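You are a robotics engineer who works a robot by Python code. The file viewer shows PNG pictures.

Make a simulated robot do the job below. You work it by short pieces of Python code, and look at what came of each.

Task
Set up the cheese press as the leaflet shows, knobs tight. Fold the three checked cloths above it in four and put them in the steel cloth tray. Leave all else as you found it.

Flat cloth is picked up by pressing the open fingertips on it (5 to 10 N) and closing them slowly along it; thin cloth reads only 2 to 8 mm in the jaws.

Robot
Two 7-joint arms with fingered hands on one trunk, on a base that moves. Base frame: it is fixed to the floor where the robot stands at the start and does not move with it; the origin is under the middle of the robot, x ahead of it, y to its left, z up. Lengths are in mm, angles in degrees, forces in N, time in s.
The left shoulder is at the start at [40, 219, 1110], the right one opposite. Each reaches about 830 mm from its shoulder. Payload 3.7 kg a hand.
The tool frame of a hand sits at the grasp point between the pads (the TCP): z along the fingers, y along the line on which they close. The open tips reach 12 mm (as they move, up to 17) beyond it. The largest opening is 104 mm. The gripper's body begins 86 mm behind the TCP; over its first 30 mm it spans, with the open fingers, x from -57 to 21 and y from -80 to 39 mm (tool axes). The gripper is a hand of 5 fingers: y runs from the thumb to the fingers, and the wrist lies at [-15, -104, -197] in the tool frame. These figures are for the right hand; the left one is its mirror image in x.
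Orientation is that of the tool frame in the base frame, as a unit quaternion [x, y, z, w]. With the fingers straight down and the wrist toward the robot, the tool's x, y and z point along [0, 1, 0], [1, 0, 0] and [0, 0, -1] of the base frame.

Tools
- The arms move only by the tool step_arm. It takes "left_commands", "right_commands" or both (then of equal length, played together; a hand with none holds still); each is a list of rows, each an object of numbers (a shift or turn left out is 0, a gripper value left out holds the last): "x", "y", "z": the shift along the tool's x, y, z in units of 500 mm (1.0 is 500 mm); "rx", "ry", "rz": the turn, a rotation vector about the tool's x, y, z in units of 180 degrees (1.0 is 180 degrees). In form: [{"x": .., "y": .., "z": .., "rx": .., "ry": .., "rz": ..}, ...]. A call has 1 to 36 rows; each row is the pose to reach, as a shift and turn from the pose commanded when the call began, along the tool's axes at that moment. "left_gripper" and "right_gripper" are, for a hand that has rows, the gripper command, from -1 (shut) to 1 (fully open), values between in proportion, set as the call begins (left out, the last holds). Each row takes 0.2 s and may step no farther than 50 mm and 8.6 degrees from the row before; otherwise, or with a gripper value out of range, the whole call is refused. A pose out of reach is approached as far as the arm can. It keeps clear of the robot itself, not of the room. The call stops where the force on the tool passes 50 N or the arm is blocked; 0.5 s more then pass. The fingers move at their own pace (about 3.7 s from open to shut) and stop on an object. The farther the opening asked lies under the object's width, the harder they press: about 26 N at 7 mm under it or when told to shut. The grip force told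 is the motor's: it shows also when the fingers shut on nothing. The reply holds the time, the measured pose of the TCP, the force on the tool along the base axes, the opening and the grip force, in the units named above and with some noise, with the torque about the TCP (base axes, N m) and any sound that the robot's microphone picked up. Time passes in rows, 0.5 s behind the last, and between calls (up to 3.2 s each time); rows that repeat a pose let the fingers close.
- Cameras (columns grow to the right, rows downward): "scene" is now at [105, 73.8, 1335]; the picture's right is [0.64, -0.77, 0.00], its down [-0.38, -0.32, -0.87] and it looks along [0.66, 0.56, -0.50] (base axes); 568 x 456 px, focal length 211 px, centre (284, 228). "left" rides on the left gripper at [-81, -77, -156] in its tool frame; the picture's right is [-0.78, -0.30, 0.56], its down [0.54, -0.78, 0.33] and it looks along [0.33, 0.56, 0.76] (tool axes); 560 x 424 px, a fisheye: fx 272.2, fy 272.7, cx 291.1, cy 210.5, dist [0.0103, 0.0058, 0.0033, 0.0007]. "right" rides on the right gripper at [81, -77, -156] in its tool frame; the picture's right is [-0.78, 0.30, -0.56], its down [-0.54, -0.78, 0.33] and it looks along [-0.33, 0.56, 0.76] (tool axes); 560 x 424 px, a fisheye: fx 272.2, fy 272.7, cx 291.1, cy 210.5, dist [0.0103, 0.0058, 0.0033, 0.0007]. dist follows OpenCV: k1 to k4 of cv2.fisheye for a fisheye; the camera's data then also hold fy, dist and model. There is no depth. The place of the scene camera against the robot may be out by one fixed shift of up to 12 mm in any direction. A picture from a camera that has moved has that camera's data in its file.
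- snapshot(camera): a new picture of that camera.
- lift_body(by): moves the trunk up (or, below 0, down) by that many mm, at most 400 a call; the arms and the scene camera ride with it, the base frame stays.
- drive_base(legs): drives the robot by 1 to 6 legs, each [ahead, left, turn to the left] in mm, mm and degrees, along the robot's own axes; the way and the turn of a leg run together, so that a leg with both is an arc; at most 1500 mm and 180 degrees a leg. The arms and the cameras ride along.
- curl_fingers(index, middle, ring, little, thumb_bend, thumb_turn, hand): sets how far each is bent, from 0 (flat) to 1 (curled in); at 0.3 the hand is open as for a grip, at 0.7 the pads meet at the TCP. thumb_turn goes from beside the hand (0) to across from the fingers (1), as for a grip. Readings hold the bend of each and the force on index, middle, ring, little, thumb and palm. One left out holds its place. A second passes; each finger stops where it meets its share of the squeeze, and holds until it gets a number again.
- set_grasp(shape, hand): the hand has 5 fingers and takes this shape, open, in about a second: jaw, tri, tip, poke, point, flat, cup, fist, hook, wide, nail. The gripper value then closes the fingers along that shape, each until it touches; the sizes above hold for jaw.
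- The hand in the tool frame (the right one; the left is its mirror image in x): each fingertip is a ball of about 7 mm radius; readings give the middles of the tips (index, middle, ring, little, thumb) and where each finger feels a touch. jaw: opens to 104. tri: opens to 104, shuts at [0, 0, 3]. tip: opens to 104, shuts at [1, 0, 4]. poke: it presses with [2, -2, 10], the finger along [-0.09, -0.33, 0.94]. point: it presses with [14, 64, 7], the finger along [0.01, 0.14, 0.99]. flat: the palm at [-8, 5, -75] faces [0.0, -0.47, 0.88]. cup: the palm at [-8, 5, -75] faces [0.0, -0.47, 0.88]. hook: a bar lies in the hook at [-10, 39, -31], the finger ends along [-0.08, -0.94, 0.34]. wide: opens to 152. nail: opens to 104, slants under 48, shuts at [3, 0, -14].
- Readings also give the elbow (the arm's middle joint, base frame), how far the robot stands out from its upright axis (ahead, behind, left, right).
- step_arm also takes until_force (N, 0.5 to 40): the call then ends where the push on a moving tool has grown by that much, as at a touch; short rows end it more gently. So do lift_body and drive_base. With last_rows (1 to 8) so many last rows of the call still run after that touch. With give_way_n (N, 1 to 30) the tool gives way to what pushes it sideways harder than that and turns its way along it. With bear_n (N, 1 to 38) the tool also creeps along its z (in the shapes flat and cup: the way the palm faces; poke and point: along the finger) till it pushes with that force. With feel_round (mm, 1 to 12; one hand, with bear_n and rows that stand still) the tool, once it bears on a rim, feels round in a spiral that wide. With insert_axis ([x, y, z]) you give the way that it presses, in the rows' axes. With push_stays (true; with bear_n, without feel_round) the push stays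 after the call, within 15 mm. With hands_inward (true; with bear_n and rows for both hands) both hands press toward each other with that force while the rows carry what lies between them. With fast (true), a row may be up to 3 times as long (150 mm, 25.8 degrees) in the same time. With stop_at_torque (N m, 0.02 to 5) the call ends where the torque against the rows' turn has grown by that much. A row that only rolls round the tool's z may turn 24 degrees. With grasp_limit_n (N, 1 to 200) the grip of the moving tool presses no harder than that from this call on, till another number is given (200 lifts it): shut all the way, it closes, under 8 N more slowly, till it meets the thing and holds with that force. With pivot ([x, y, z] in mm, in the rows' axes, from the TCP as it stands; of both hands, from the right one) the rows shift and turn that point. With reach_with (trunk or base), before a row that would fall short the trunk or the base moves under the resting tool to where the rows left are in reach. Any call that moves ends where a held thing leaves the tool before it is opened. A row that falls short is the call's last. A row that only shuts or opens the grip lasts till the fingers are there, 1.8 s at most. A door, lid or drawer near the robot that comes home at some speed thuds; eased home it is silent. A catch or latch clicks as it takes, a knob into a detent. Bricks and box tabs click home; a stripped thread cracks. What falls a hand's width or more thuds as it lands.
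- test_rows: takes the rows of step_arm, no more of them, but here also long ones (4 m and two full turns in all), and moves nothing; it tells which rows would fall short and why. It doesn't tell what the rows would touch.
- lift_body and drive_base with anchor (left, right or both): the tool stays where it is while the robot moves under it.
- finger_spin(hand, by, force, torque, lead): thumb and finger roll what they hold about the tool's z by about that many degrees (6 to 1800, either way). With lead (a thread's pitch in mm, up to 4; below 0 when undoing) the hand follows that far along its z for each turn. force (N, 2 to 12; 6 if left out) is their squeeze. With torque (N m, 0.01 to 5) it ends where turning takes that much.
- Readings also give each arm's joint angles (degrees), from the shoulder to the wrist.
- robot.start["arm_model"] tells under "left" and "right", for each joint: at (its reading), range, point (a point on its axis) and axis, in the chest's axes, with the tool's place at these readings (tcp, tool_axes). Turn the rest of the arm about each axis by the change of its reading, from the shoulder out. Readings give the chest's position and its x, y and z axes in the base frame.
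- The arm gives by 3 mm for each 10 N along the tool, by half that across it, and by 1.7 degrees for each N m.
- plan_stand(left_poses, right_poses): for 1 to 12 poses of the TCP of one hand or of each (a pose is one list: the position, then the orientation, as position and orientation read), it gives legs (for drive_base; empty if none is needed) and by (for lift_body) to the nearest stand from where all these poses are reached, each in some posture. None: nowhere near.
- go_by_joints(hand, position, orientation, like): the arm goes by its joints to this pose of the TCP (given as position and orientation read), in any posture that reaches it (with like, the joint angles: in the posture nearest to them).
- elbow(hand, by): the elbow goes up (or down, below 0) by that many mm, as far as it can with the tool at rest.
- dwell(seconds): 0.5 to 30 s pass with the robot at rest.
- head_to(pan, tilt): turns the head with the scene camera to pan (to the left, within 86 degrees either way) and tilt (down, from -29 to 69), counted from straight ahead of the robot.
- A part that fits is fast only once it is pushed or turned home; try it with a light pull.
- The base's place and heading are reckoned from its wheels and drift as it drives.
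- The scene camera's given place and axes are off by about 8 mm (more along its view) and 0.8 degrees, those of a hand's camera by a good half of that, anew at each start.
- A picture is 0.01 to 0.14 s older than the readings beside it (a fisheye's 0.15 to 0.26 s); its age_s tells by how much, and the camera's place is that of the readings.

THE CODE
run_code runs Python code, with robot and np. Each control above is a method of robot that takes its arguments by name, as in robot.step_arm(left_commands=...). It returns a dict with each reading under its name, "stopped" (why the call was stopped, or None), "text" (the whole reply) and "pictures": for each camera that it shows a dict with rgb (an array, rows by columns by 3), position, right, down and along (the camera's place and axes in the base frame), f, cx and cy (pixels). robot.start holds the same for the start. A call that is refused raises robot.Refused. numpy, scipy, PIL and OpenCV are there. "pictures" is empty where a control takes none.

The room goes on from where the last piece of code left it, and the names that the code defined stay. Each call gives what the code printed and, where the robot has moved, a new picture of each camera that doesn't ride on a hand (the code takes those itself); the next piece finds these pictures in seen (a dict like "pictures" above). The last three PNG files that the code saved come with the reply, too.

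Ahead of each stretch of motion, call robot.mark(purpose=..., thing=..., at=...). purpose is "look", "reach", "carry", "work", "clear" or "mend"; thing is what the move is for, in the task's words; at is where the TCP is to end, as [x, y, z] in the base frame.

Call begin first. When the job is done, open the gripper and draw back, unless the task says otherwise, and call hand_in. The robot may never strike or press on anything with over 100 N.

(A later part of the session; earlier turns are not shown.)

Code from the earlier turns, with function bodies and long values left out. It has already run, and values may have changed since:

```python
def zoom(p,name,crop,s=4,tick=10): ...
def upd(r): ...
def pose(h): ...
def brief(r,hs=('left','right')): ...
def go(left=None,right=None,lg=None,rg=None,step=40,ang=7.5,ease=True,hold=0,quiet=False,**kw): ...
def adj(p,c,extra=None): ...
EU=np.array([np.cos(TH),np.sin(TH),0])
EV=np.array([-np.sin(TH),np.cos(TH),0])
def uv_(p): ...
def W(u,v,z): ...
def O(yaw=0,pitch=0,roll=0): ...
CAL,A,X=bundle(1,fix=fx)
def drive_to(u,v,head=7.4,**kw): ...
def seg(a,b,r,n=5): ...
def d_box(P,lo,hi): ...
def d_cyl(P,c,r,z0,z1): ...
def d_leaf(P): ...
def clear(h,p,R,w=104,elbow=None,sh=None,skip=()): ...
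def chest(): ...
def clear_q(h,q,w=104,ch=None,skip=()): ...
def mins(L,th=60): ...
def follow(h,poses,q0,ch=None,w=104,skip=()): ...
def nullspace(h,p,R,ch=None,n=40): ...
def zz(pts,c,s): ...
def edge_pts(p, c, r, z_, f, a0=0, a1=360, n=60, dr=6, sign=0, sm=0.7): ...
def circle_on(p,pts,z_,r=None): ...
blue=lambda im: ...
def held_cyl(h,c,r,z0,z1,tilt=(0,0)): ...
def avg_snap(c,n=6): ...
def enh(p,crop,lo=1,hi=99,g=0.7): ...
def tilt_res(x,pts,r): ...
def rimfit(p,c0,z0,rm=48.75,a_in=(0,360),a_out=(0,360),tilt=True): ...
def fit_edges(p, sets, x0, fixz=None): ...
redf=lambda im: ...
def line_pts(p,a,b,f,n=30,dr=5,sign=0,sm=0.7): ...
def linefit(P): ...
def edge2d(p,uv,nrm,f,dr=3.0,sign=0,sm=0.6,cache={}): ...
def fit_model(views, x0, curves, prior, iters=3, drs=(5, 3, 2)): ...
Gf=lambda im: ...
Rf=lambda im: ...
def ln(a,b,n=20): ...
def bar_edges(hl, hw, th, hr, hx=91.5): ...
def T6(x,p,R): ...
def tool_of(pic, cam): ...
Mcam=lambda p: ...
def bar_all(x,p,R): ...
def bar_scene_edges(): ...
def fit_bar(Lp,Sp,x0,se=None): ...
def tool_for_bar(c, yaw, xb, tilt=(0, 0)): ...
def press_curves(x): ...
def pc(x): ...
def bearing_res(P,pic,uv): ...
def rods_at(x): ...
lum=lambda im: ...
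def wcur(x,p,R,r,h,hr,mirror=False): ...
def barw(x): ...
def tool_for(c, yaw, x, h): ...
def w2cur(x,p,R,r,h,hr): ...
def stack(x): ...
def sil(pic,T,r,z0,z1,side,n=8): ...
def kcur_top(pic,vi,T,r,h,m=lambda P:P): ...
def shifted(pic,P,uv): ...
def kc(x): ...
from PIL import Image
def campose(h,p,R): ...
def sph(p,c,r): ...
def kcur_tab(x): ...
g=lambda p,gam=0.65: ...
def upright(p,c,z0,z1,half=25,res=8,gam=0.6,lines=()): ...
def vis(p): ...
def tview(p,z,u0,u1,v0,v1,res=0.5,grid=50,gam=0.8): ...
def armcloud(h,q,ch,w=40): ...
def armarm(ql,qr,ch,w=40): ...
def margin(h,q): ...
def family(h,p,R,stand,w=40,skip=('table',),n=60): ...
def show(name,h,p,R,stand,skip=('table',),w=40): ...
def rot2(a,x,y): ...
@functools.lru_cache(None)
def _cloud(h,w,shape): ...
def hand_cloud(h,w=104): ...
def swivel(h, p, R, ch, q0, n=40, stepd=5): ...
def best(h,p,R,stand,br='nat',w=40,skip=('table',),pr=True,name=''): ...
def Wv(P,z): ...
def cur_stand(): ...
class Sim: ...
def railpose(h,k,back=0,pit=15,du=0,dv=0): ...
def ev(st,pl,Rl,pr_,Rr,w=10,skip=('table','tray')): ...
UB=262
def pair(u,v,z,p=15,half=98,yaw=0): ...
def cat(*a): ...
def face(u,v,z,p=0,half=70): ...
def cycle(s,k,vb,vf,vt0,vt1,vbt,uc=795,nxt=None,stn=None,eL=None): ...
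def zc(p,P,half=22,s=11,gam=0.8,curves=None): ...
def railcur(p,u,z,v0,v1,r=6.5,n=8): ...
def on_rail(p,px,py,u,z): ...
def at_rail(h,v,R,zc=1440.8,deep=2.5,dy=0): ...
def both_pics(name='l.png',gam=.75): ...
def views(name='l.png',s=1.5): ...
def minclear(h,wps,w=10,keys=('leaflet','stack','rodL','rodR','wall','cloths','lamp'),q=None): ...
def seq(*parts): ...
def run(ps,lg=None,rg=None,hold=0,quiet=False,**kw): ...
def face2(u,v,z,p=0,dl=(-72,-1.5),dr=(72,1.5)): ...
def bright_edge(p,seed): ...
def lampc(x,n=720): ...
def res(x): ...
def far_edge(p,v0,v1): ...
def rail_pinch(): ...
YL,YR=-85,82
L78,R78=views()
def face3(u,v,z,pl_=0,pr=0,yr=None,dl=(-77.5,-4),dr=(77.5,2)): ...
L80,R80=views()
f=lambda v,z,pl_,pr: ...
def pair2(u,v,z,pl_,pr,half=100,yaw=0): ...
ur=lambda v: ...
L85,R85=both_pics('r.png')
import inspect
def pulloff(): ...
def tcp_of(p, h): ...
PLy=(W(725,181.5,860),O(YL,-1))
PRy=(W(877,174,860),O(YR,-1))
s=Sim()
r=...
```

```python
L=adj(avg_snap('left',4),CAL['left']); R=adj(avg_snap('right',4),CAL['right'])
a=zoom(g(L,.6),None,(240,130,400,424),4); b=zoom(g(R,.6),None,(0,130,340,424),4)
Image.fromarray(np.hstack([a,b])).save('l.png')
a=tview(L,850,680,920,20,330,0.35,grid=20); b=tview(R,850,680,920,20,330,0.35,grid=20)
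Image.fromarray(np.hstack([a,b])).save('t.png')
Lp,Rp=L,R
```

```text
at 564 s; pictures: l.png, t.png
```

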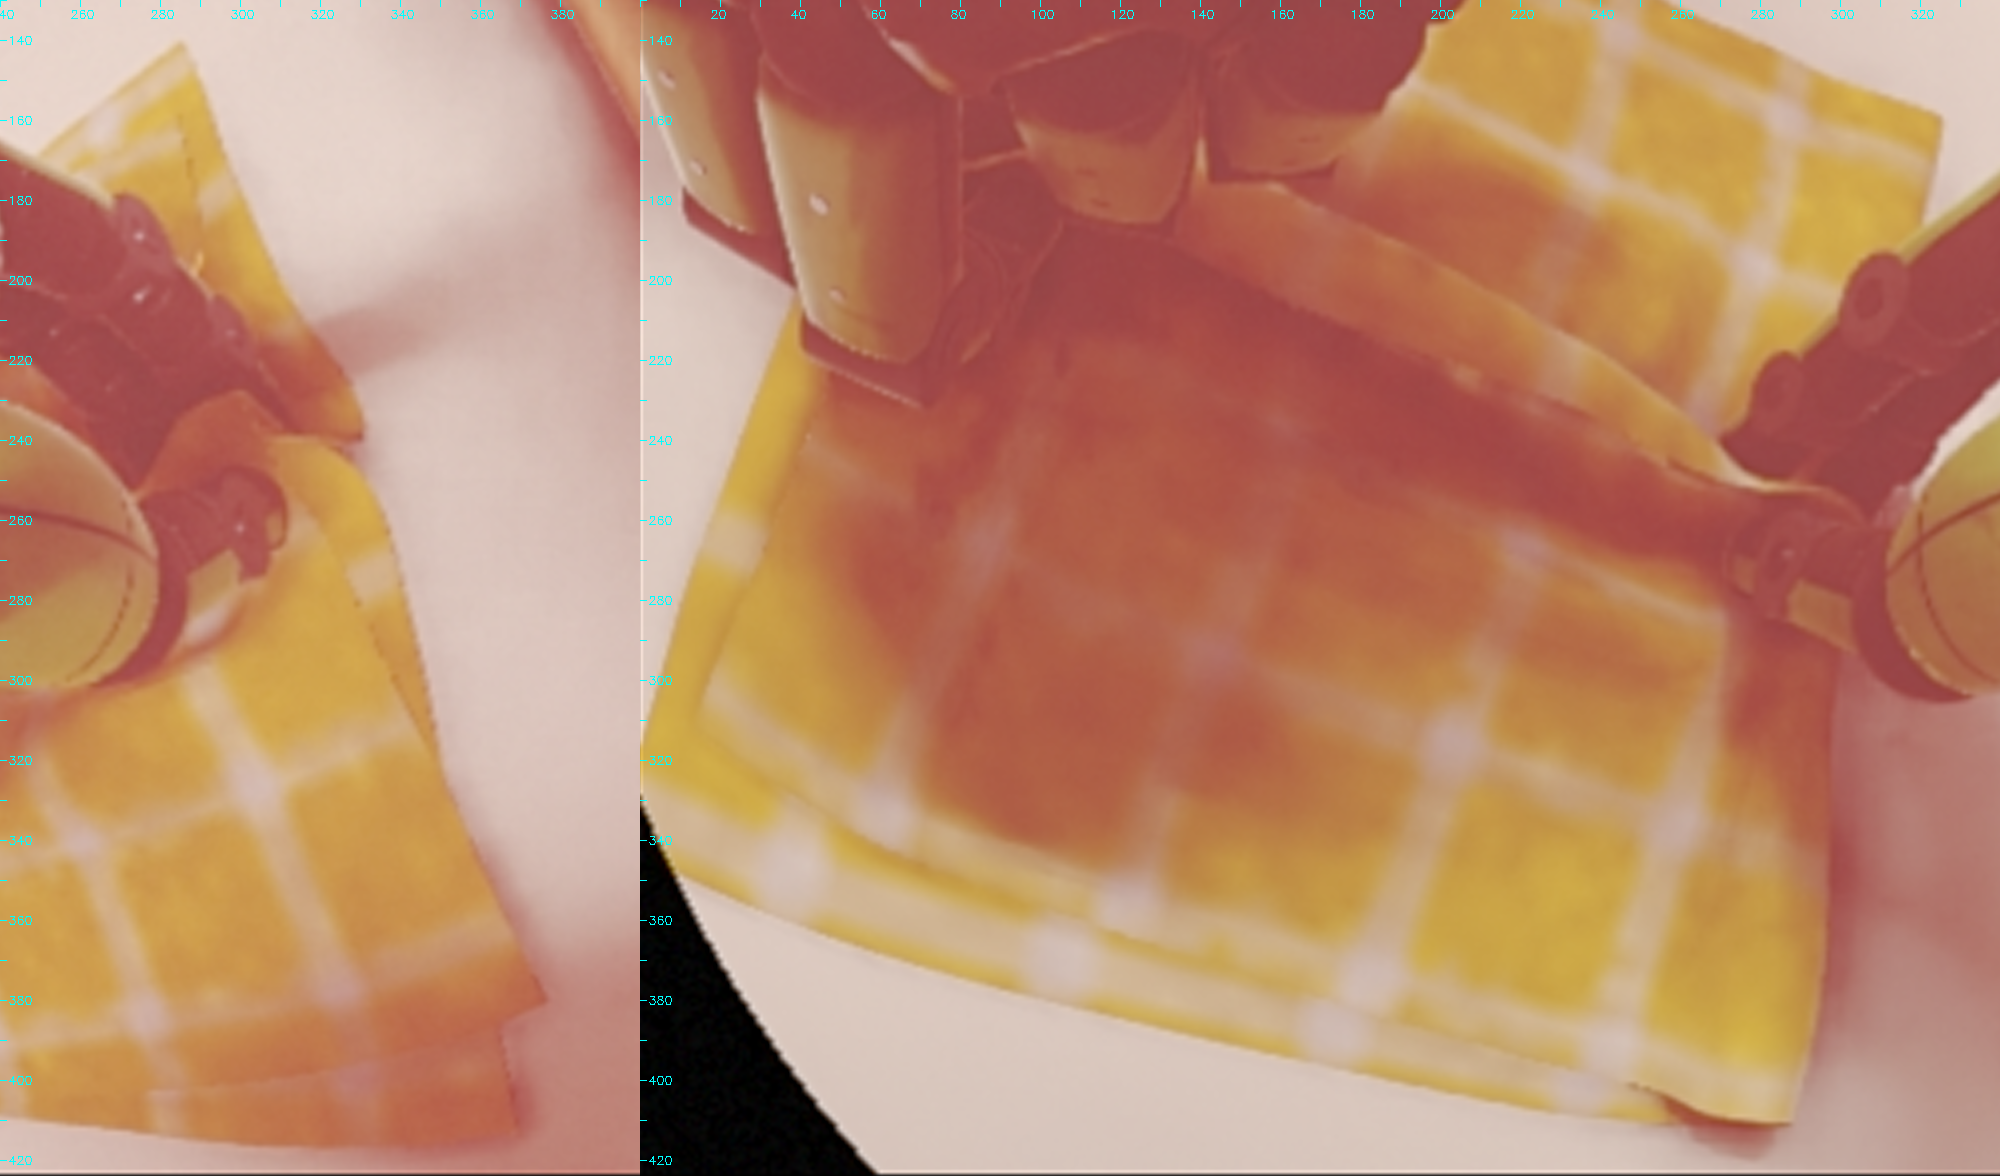

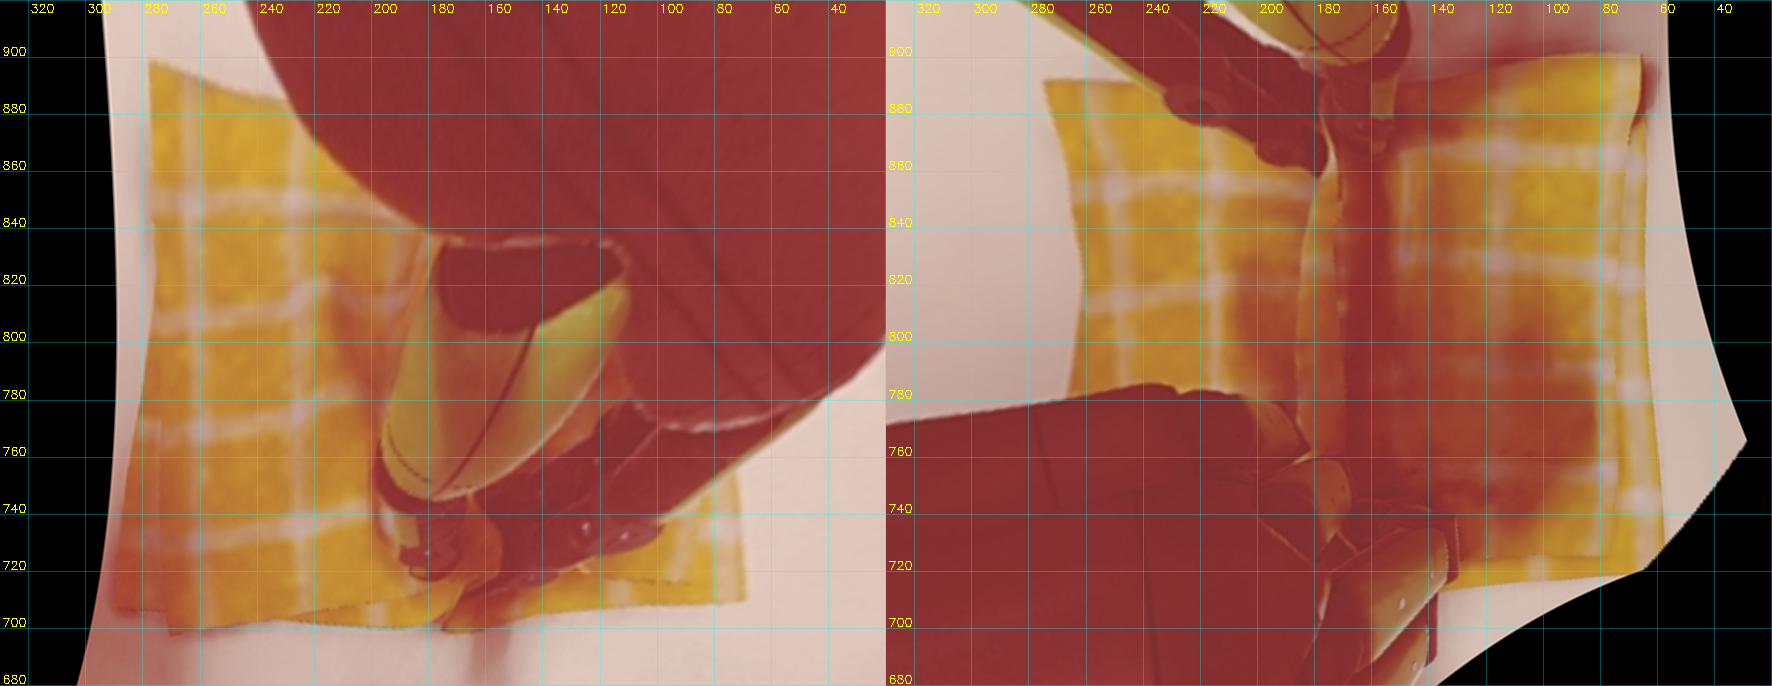

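```python
robot.mark(purpose='work',thing='yellow checked cloth (second fold)',at=[float(x) for x in W(877,176,1035)])
r=go([(W(725,181.5,897),O(YL,0))],[(W(877,174.5,897),O(YR,0))],step=9,hold=1)
print(r['left_fingertips'],r['right_fingertips'])
L,R=views('l.png')
a=zoom(g(L,.6),None,(240,130,400,424),4); b=zoom(g(R,.6),None,(0,130,340,424),4)
Image.fromarray(np.hstack([a,b])).save('t.png')
```

```text
t 566.6 stopped: None
left p [695.1, 272.9, 892.9] y [ 0.22 -0.98 -0.01] z [-0.    0.01 -1.  ] F [1.1, -0.1, -0.1] T [0.04, -0.02, 0.0] w 9.1 gf 14.1 ff [0.0, 0.0, 0.0, 0.0, 0.0, 0.0] q [93.3, 14.3, -120.1, 85.6, 116.9, -27.1, -31.5] el [543.9, 593.8, 1232.9]
right p [846.5, 284.5, 893.3] y [0.02 1.   0.  ] z [ 0.  0. -1.] F [-1.1, 0.2, 0.1] T [-0.04, 0.03, 0.02] w 0.0 gf 13.7 ff [0.1, 0.1, 0.0, 0.2, 0.0, 0.0] q [75.3, 14.4, -84.8, 40.5, 113.7, -61.7, -67.3] el [604.1, 37.0, 1146.9]
  >> left joints allow a turn about the tool's z of: [90.0, -10.0]
  >> right joints allow a turn about the tool's z of: [30.0, -10.0]
[[-8.0, 17.5, 2.5], [9.0, 14.2, 3.4], [24.9, -5.1, -66.5], [37.7, -6.4, -70.5], [-1.0, 3.0, 0.6]] [[10.4, 3.8, 4.4], [-8.6, 3.0, 3.8], [-24.9, -4.2, -66.5], [-36.6, -4.7, -69.6], [0.8, -9.9, 2.6]]
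at 567 s; pictures: scene, l.png, t.png
```

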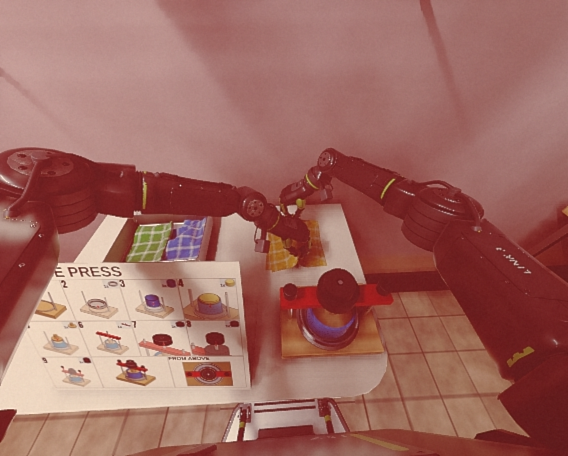

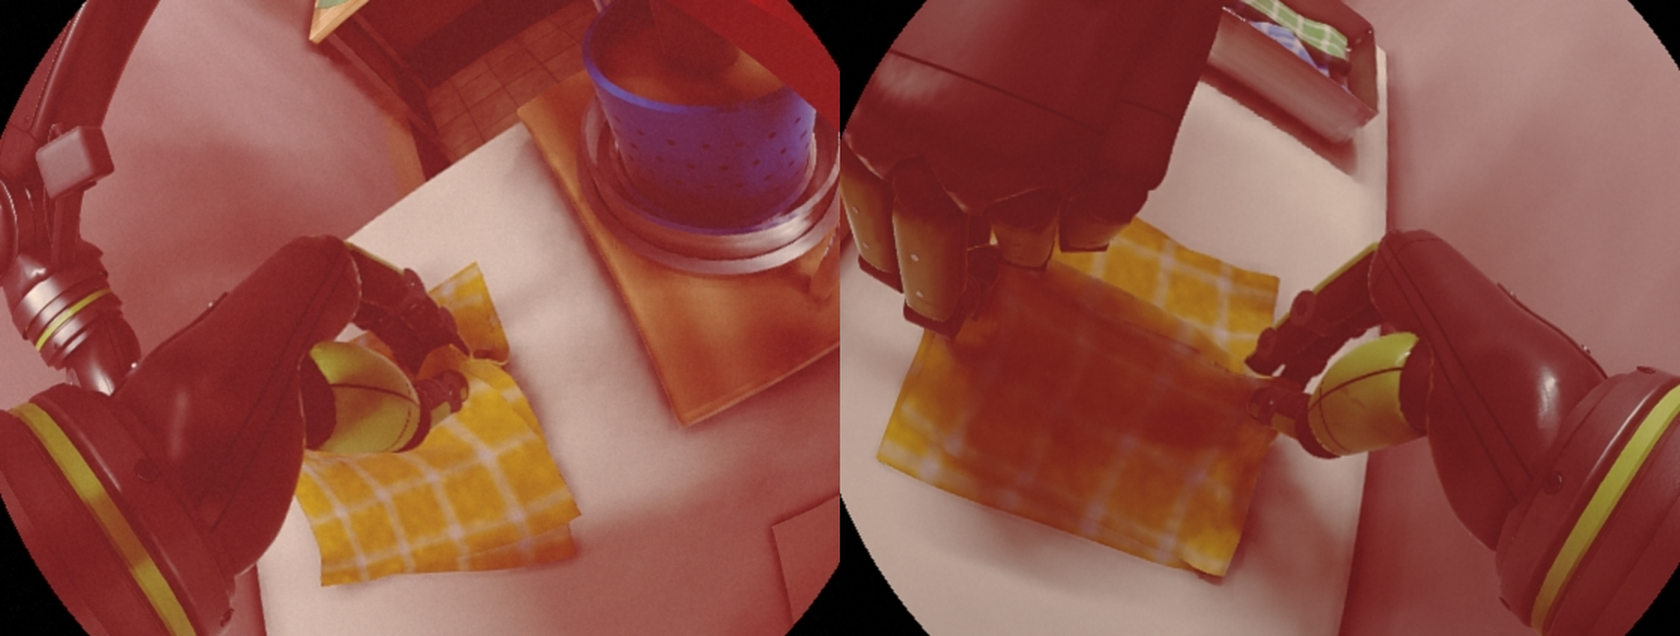

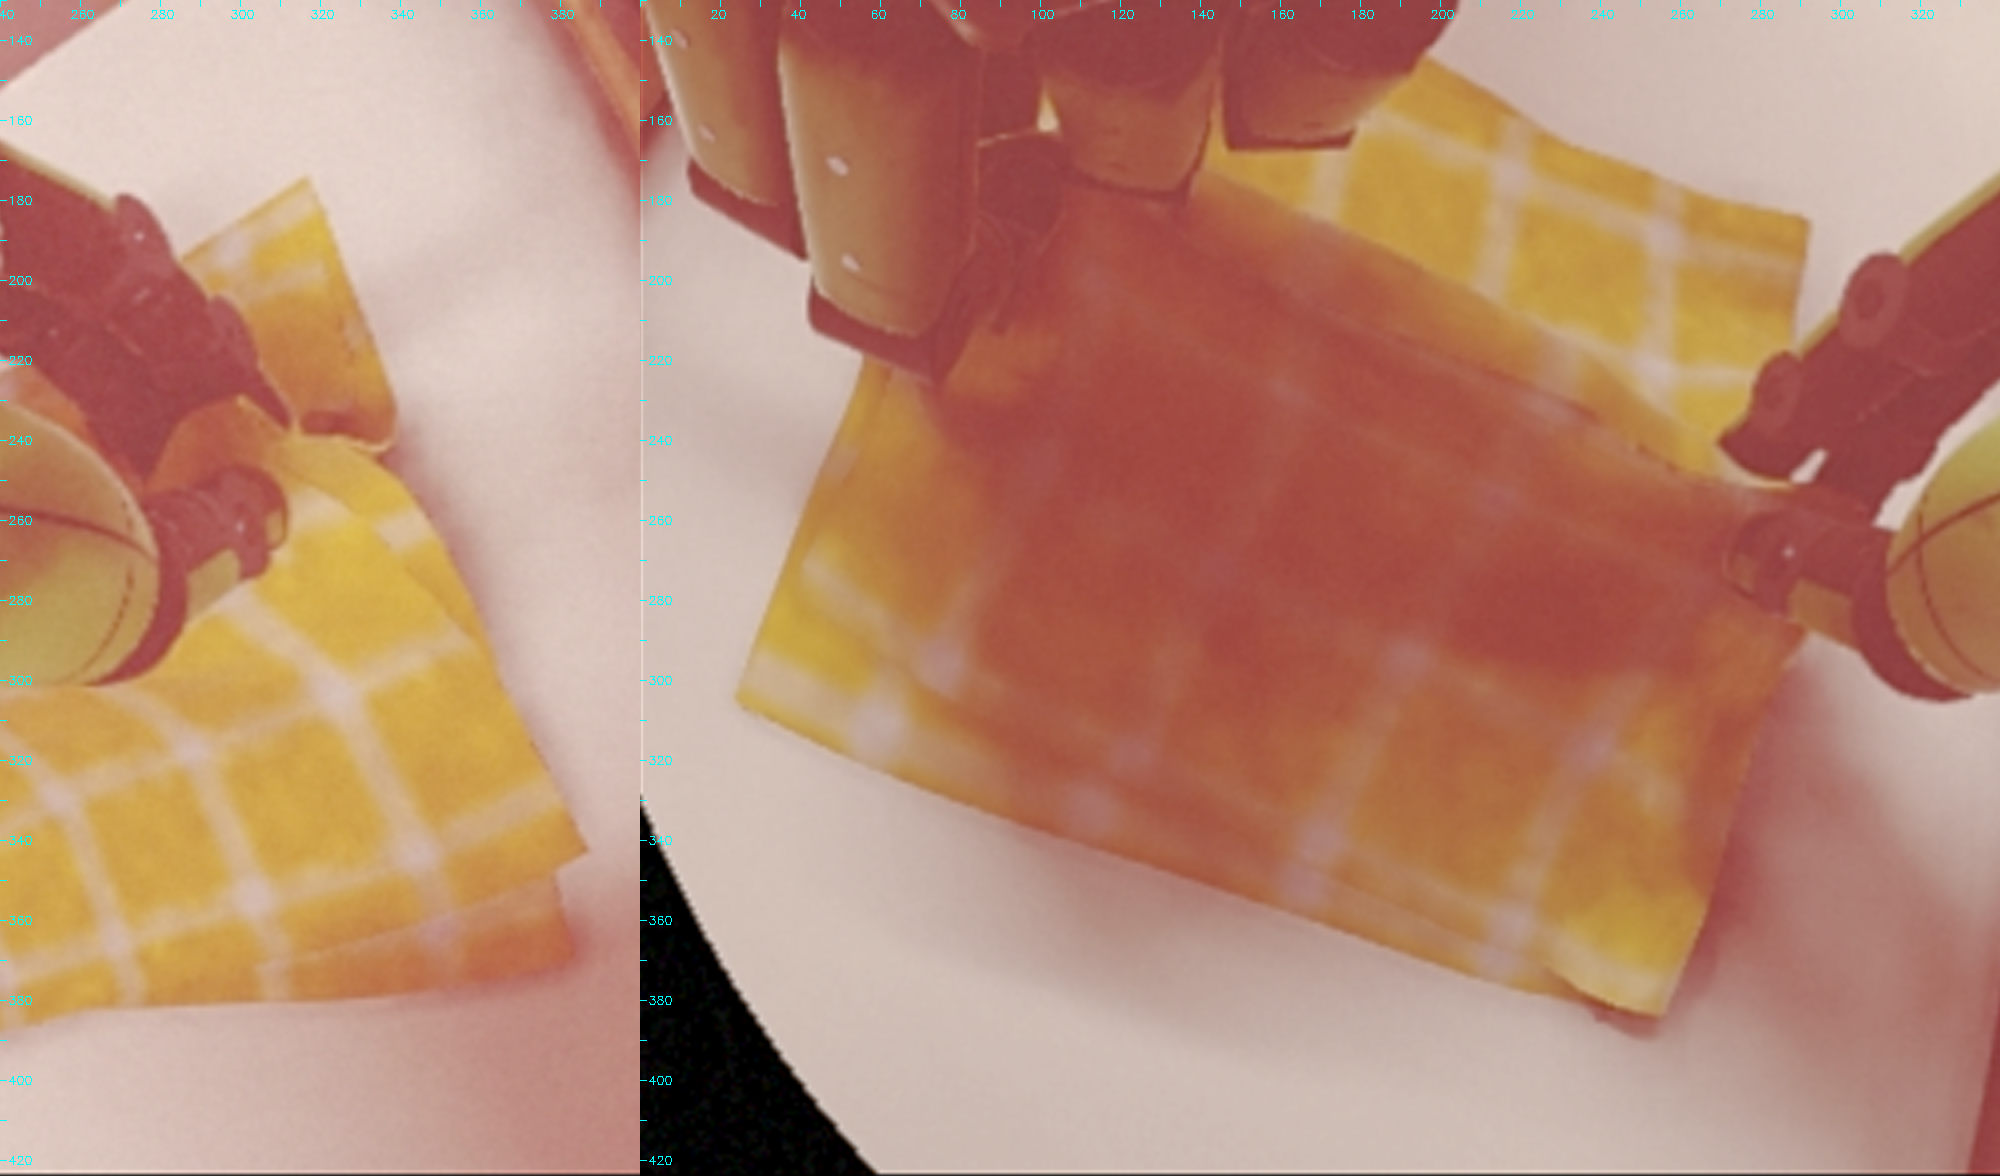

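```python
up=face3(803,178,1035,0,0,82,(-75,2),(75,-2))
s=Sim(); s.w=8
s.move('up',*up)
print(s.el('left'),s.el('right'))
s.elbow('right',s.el('right')[2]+45)
s.drive('dr',UB-3,622,20.5)
print([np.round(uv_(s.pose(h)[0])) for h in ('left','right')])
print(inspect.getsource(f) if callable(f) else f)
for n in (79,80,81,82):
    print(n,np.round(tcp_of(globals()['L%d'%n],'left'),1),np.round(tcp_of(globals()['R%d'%n],'right'),1))
def pitch_of(p,h):
    M=np.array([p['right'],p['down'],p['along']]).T
    sx=-1 if h=='left' else 1
    T=np.array([[-0.78,0.30*sx,-0.56*sx],[-0.54*sx,-0.78,0.33],[-0.33*sx,0.56,0.76]]).T
    Rm=M@np.linalg.inv(T); z=Rm[:,2]; y=Rm[:,1]
    return np.round([z@EU,z@EV,z[2]],2),np.round([y@EU,y@EV,y[2]],2)
for n in (78,79,80,81,82):
    print(n,pitch_of(globals()['L%d'%n],'left'),pitch_of(globals()['R%d'%n],'right'))
Image.fromarray(np.vstack([np.hstack([globals()['L%d'%n]['rgb'],globals()['R%d'%n]['rgb']]) for n in (79,80,81,82)]).astype(np.uint8)).save('t.png')
```

```text
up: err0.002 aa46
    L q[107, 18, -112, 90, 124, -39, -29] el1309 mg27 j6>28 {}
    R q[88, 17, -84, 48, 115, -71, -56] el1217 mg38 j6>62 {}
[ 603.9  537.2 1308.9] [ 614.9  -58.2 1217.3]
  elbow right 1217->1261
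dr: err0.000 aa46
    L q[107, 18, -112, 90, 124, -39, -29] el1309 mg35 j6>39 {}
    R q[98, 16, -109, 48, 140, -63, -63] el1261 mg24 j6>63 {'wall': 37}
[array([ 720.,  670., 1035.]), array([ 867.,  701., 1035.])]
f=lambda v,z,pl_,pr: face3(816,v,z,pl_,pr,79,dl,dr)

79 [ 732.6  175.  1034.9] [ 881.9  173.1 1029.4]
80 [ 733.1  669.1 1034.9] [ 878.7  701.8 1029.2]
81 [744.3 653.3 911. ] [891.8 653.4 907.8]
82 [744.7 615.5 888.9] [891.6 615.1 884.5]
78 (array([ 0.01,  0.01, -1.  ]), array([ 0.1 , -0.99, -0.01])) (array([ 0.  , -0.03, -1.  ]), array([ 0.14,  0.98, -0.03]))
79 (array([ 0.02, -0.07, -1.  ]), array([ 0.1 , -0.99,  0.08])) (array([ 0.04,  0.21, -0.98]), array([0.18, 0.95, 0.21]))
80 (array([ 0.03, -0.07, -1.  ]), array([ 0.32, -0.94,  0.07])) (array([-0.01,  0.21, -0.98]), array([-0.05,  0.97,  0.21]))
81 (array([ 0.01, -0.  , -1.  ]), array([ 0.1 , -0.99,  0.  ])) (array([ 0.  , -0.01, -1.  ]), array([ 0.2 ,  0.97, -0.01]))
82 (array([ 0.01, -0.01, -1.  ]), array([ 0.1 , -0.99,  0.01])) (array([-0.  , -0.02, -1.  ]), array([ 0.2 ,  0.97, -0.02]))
at 567 s; pictures: t.png
```

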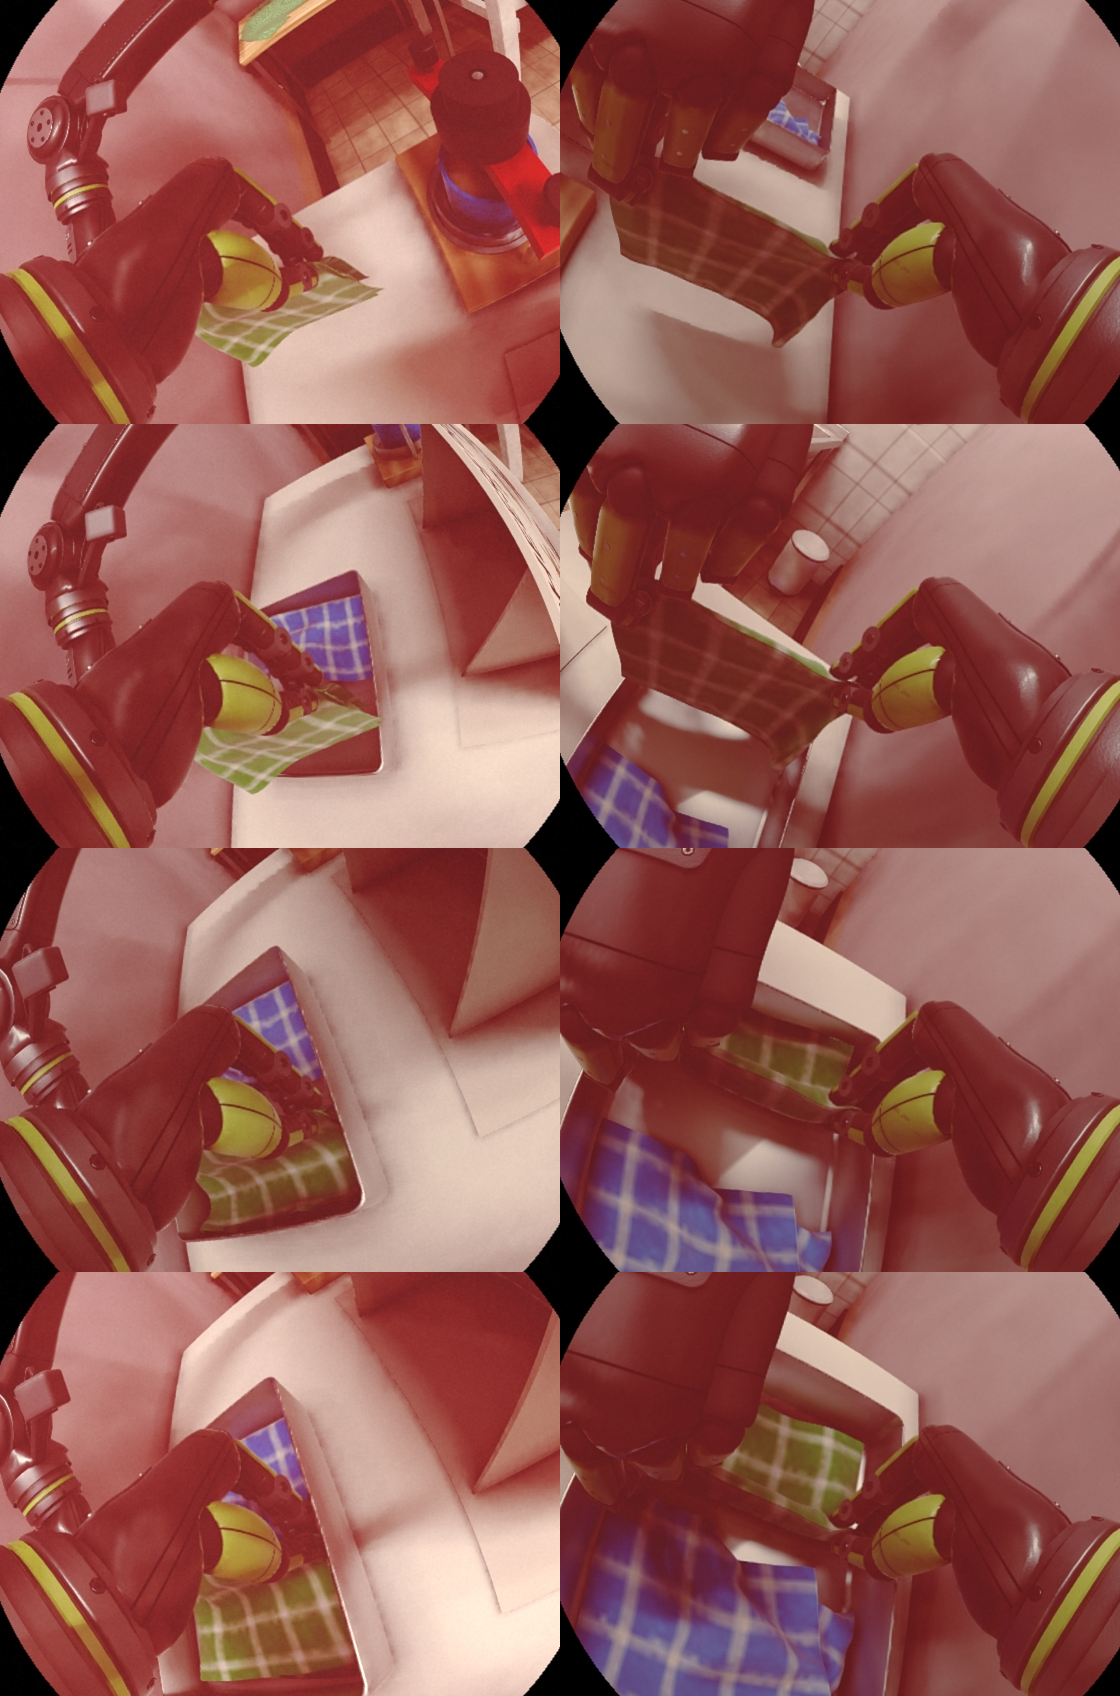

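```python
up=face3(803,178,1035,5,13,79,(-75,-2),(75,1))
s=Sim(); s.w=8
s.move('mid',*face3(801,178,970,2,5,81,(-75,2),(75,-2)))
s.move('up',*up)
s.elbow('right',s.el('right')[2]+45)
s.drive('dr',UB-3,622,20.5)
print([np.round(uv_(s.pose(h)[0])) for h in ('left','right')])
dl=(-75,-4); dr=(75,2)
s.move('a',*cat(f(750,1030,5,11),f(768,1010,4,9),f(768,985,3,6)))
s.move('b',*cat(f(735,975,2,4),f(690,942,1,2),f(660,917,0,0)))
s.move('c',*f(615,897,0,0))
```

```text
mid: err0.001 aa49
    L q[100, 19, -116, 91, 120, -32, -31] el1271 mg27 j6>28 {'table': 44}
    R q[80, 20, -82, 50, 116, -63, -61] el1174 mg38 j6>62 {}
up: err0.002 aa49
    L q[105, 21, -111, 92, 124, -36, -31] el1295 mg32 j6>32 {}
    R q[83, 24, -78, 55, 120, -63, -58] el1189 mg44 j6>63 {}
  elbow right 1189->1234
dr: err0.000 aa49
    L q[105, 21, -111, 92, 124, -36, -31] el1295 mg36 j6>36 {}
    R q[93, 24, -101, 55, 142, -55, -66] el1234 mg22 j6>55 {'wall': 41}
[array([ 721.,  667., 1035.]), array([ 867.,  704., 1035.])]
a: err0.002 aa40
    L q[92, 27, -103, 77, 131, -56, -64] el1233 mg31 j6>39 {}
    R q[91, 9, -109, 42, 137, -46, -51] el1224 mg22 j6>44 {'wall': 34}
b: err0.002 aa37
    L q[88, 11, -109, 72, 125, -45, -54] el1207 mg34 j6>45 {'leaflet': 44, 'tray': 17}
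    R q[88, 21, -112, 51, 135, -45, -55] el1206 mg27 j6>45 {'wall': 32, 'tray': 13}
c: err0.002 aa37
    L q[86, 4, -110, 67, 124, -42, -52] el1194 mg27 j6>42 {'table': 37, 'tray': 12}
    R q[86, 27, -112, 54, 135, -44, -60] el1196 mg29 j6>44 {'leaflet': 38, 'wall': 32, 'table': 37, 'tray': 7}
at 567 s; pictures: none, as the robot has not moved
```

```python
wl,wr=cat(face3(801,178,970,2,5,81,(-75,2),(75,-2)),up)
r=go(wl,wr,step=14,hold=1)
L,R=views('l.png')
robot.mark(purpose='carry',thing='yellow checked cloth',at=[float(x) for x in W(867,704,1035)])
r=upd(robot.elbow(hand='right',by=45)); print(r['right_elbow'],r['right_joint angles'])
s=Sim(); s.w=8; s.drive('dr',UB-3,622,20.5)
```

```text
t 569.5 stopped: None
left p [699.3, 268.3, 1034.8] y [ 0.21 -0.97  0.08] z [ 0.02 -0.08 -1.  ] F [0.3, -0.1, -0.3] T [0.0, -0.01, -0.01] w 9.0 gf 14.6 ff [0.0, 0.1, 0.0, 0.0, 0.0, 0.0] q [105.7, 20.3, -111.4, 91.7, 125.6, -35.9, -31.1] el [522.9, 622.8, 1300.0]
right p [847.6, 290.7, 1035.9] y [0.06 0.97 0.22] z [ 0.01  0.22 -0.97] F [-0.5, 0.0, 0.2] T [-0.03, -0.01, 0.01] w 0.0 gf 14.0 ff [0.0, 0.1, 0.0, 0.0, 0.0, 0.1] q [82.7, 24.3, -77.3, 55.4, 119.6, -63.1, -58.3] el [604.2, -15.9, 1191.1]
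  >> left joints allow a turn about the tool's z of: [130.0, -30.0]
  >> right joints allow a turn about the tool's z of: [180.0, -20.0]
[605.0, -16.0, 1240.0] [94.5, 24.4, -103.4, 55.6, 145.1, -54.7, -67.2]
dr: err0.000 aa49
    L q[106, 20, -112, 92, 126, -36, -31] el1300 mg35 j6>36 {}
    R q[94, 24, -103, 56, 145, -55, -67] el1240 mg19 j6>55 {'wall': 42}
at 571 s; pictures: scene, l.png
```

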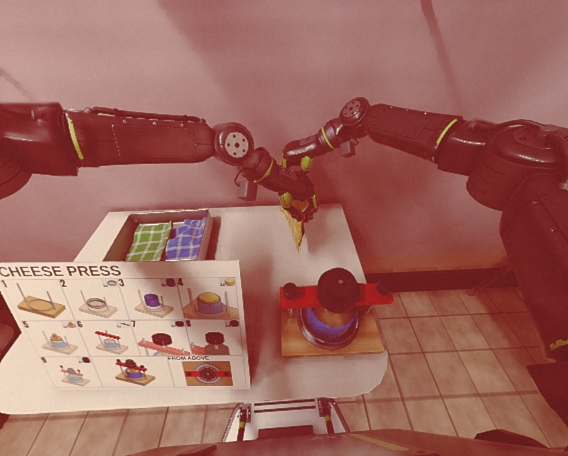

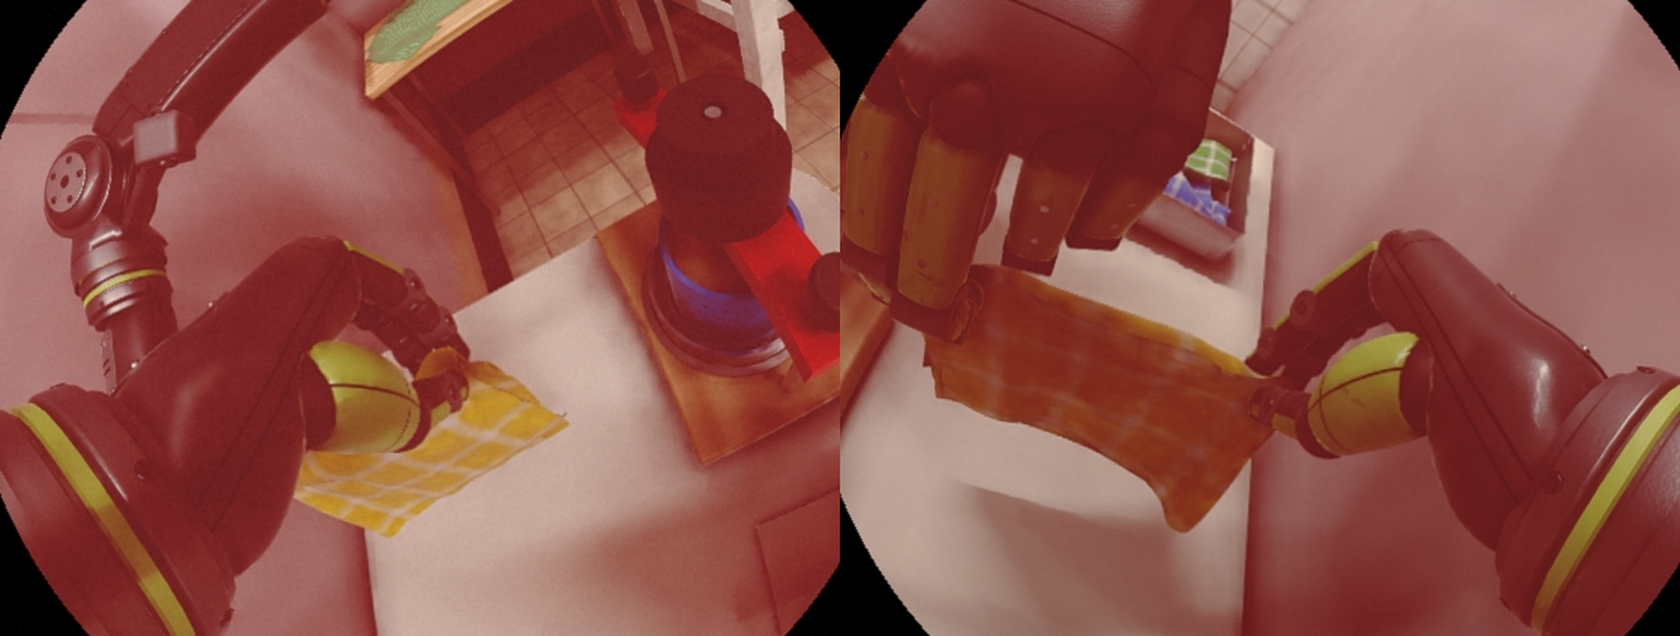

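```python
drive_to(UB-3,622,20.5)
print([np.round(uv_(pose(h)[0]),1) for h in ('left','right')])
r=upd(robot.dwell(seconds=0.5)) if False else None
L=adj(avg_snap('left',3),CAL['left']); R=adj(avg_snap('right',3),CAL['right'])
Image.fromarray(np.hstack([L['rgb'],R['rgb']]).astype(np.uint8)).resize((1680,636),Image.LANCZOS).save('l.png')
top=np.hstack([tview(L,897,660,980,420,800,0.5,grid=20),tview(R,897,660,980,420,800,0.5,grid=20)])
bot=np.hstack([tview(L80,897,660,980,420,800,0.5,grid=20),tview(R80,897,660,980,420,800,0.5,grid=20)])
Image.fromarray(np.vstack([top,bot])).save('t.png')
Lt,Rt=L,R
```

```text
drive [ 34.5 384.4  13.3] None (array([259.6, 629.4]), 20.9)
[array([ 725.4,  672.2, 1035.3]), array([ 870.6,  709.9, 1035.8])]
at 574 s; pictures: scene, l.png, t.png
```

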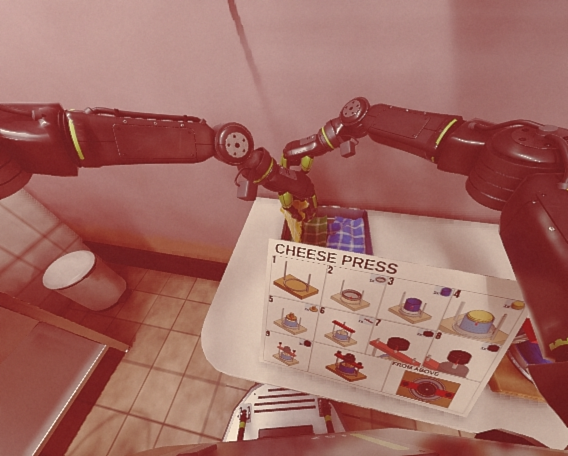

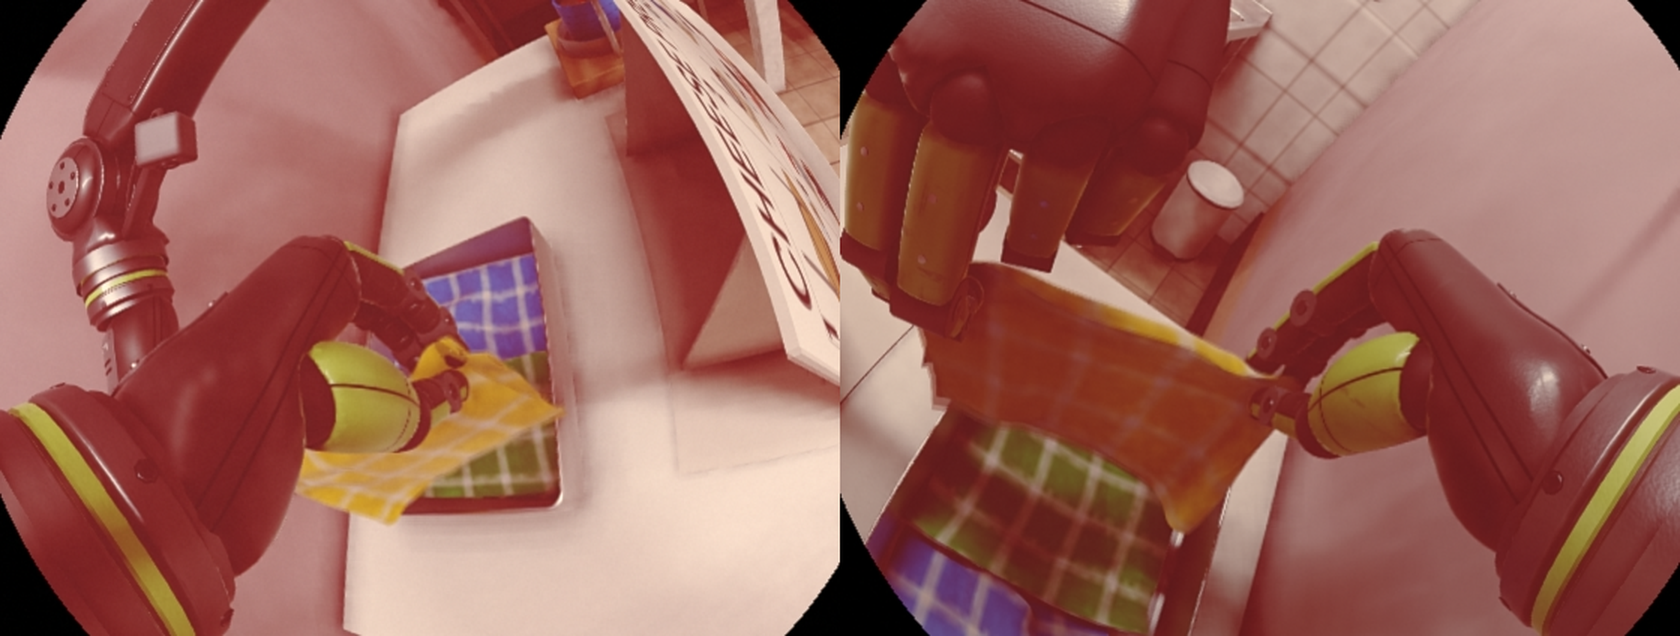

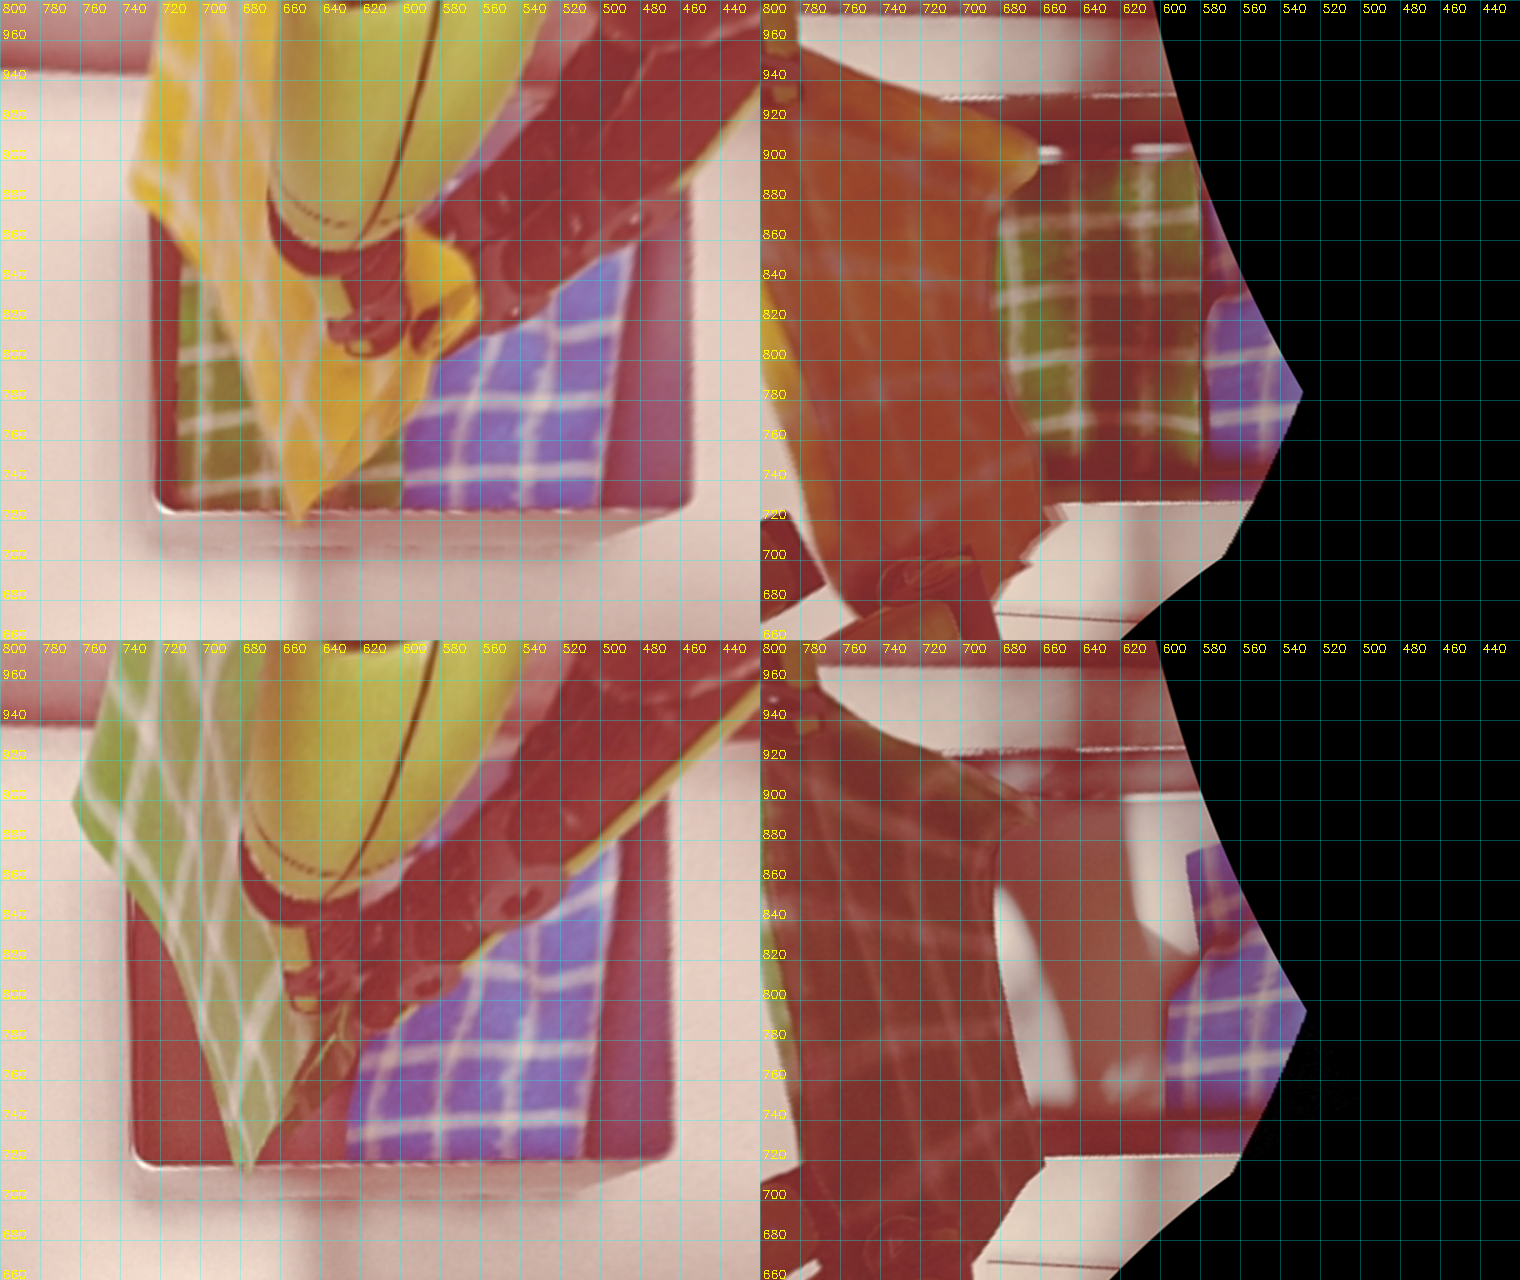

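```python
top=np.hstack([tview(Lt,857,680,960,440,780,0.4,grid=20,gam=.6),tview(Rt,857,680,960,440,780,0.4,grid=20,gam=.6)])
bot=np.hstack([tview(L85,857,680,960,440,780,0.4,grid=20,gam=.6),tview(R85,857,680,960,440,780,0.4,grid=20,gam=.6)])
Image.fromarray(np.vstack([top,bot])).save('t.png')
print(np.round(uv_(np.array(Lt['position']))),np.round(uv_(np.array(Rt['position']))),np.round(uv_(np.array(L85['position']))),np.round(uv_(np.array(R85['position']))))
Image.fromarray(np.vstack([np.hstack([g(globals()['L%d'%n],.7)['rgb'] if isinstance(g(globals()['L%d'%n],.7),dict) else g(globals()['L%d'%n],.7),g(globals()['R%d'%n],.7)['rgb'] if isinstance(g(globals()['R%d'%n],.7),dict) else g(globals()['R%d'%n],.7)]) for n in (83,84)]).astype(np.uint8)).resize((1680,1272),Image.LANCZOS).save('l.png')
```

```text
[ 623.  731. 1187.] [ 795.  592. 1170.] [ 716.  779. 1585.] [ 688.  681. 1562.]
at 574 s; pictures: t.png, l.png
```

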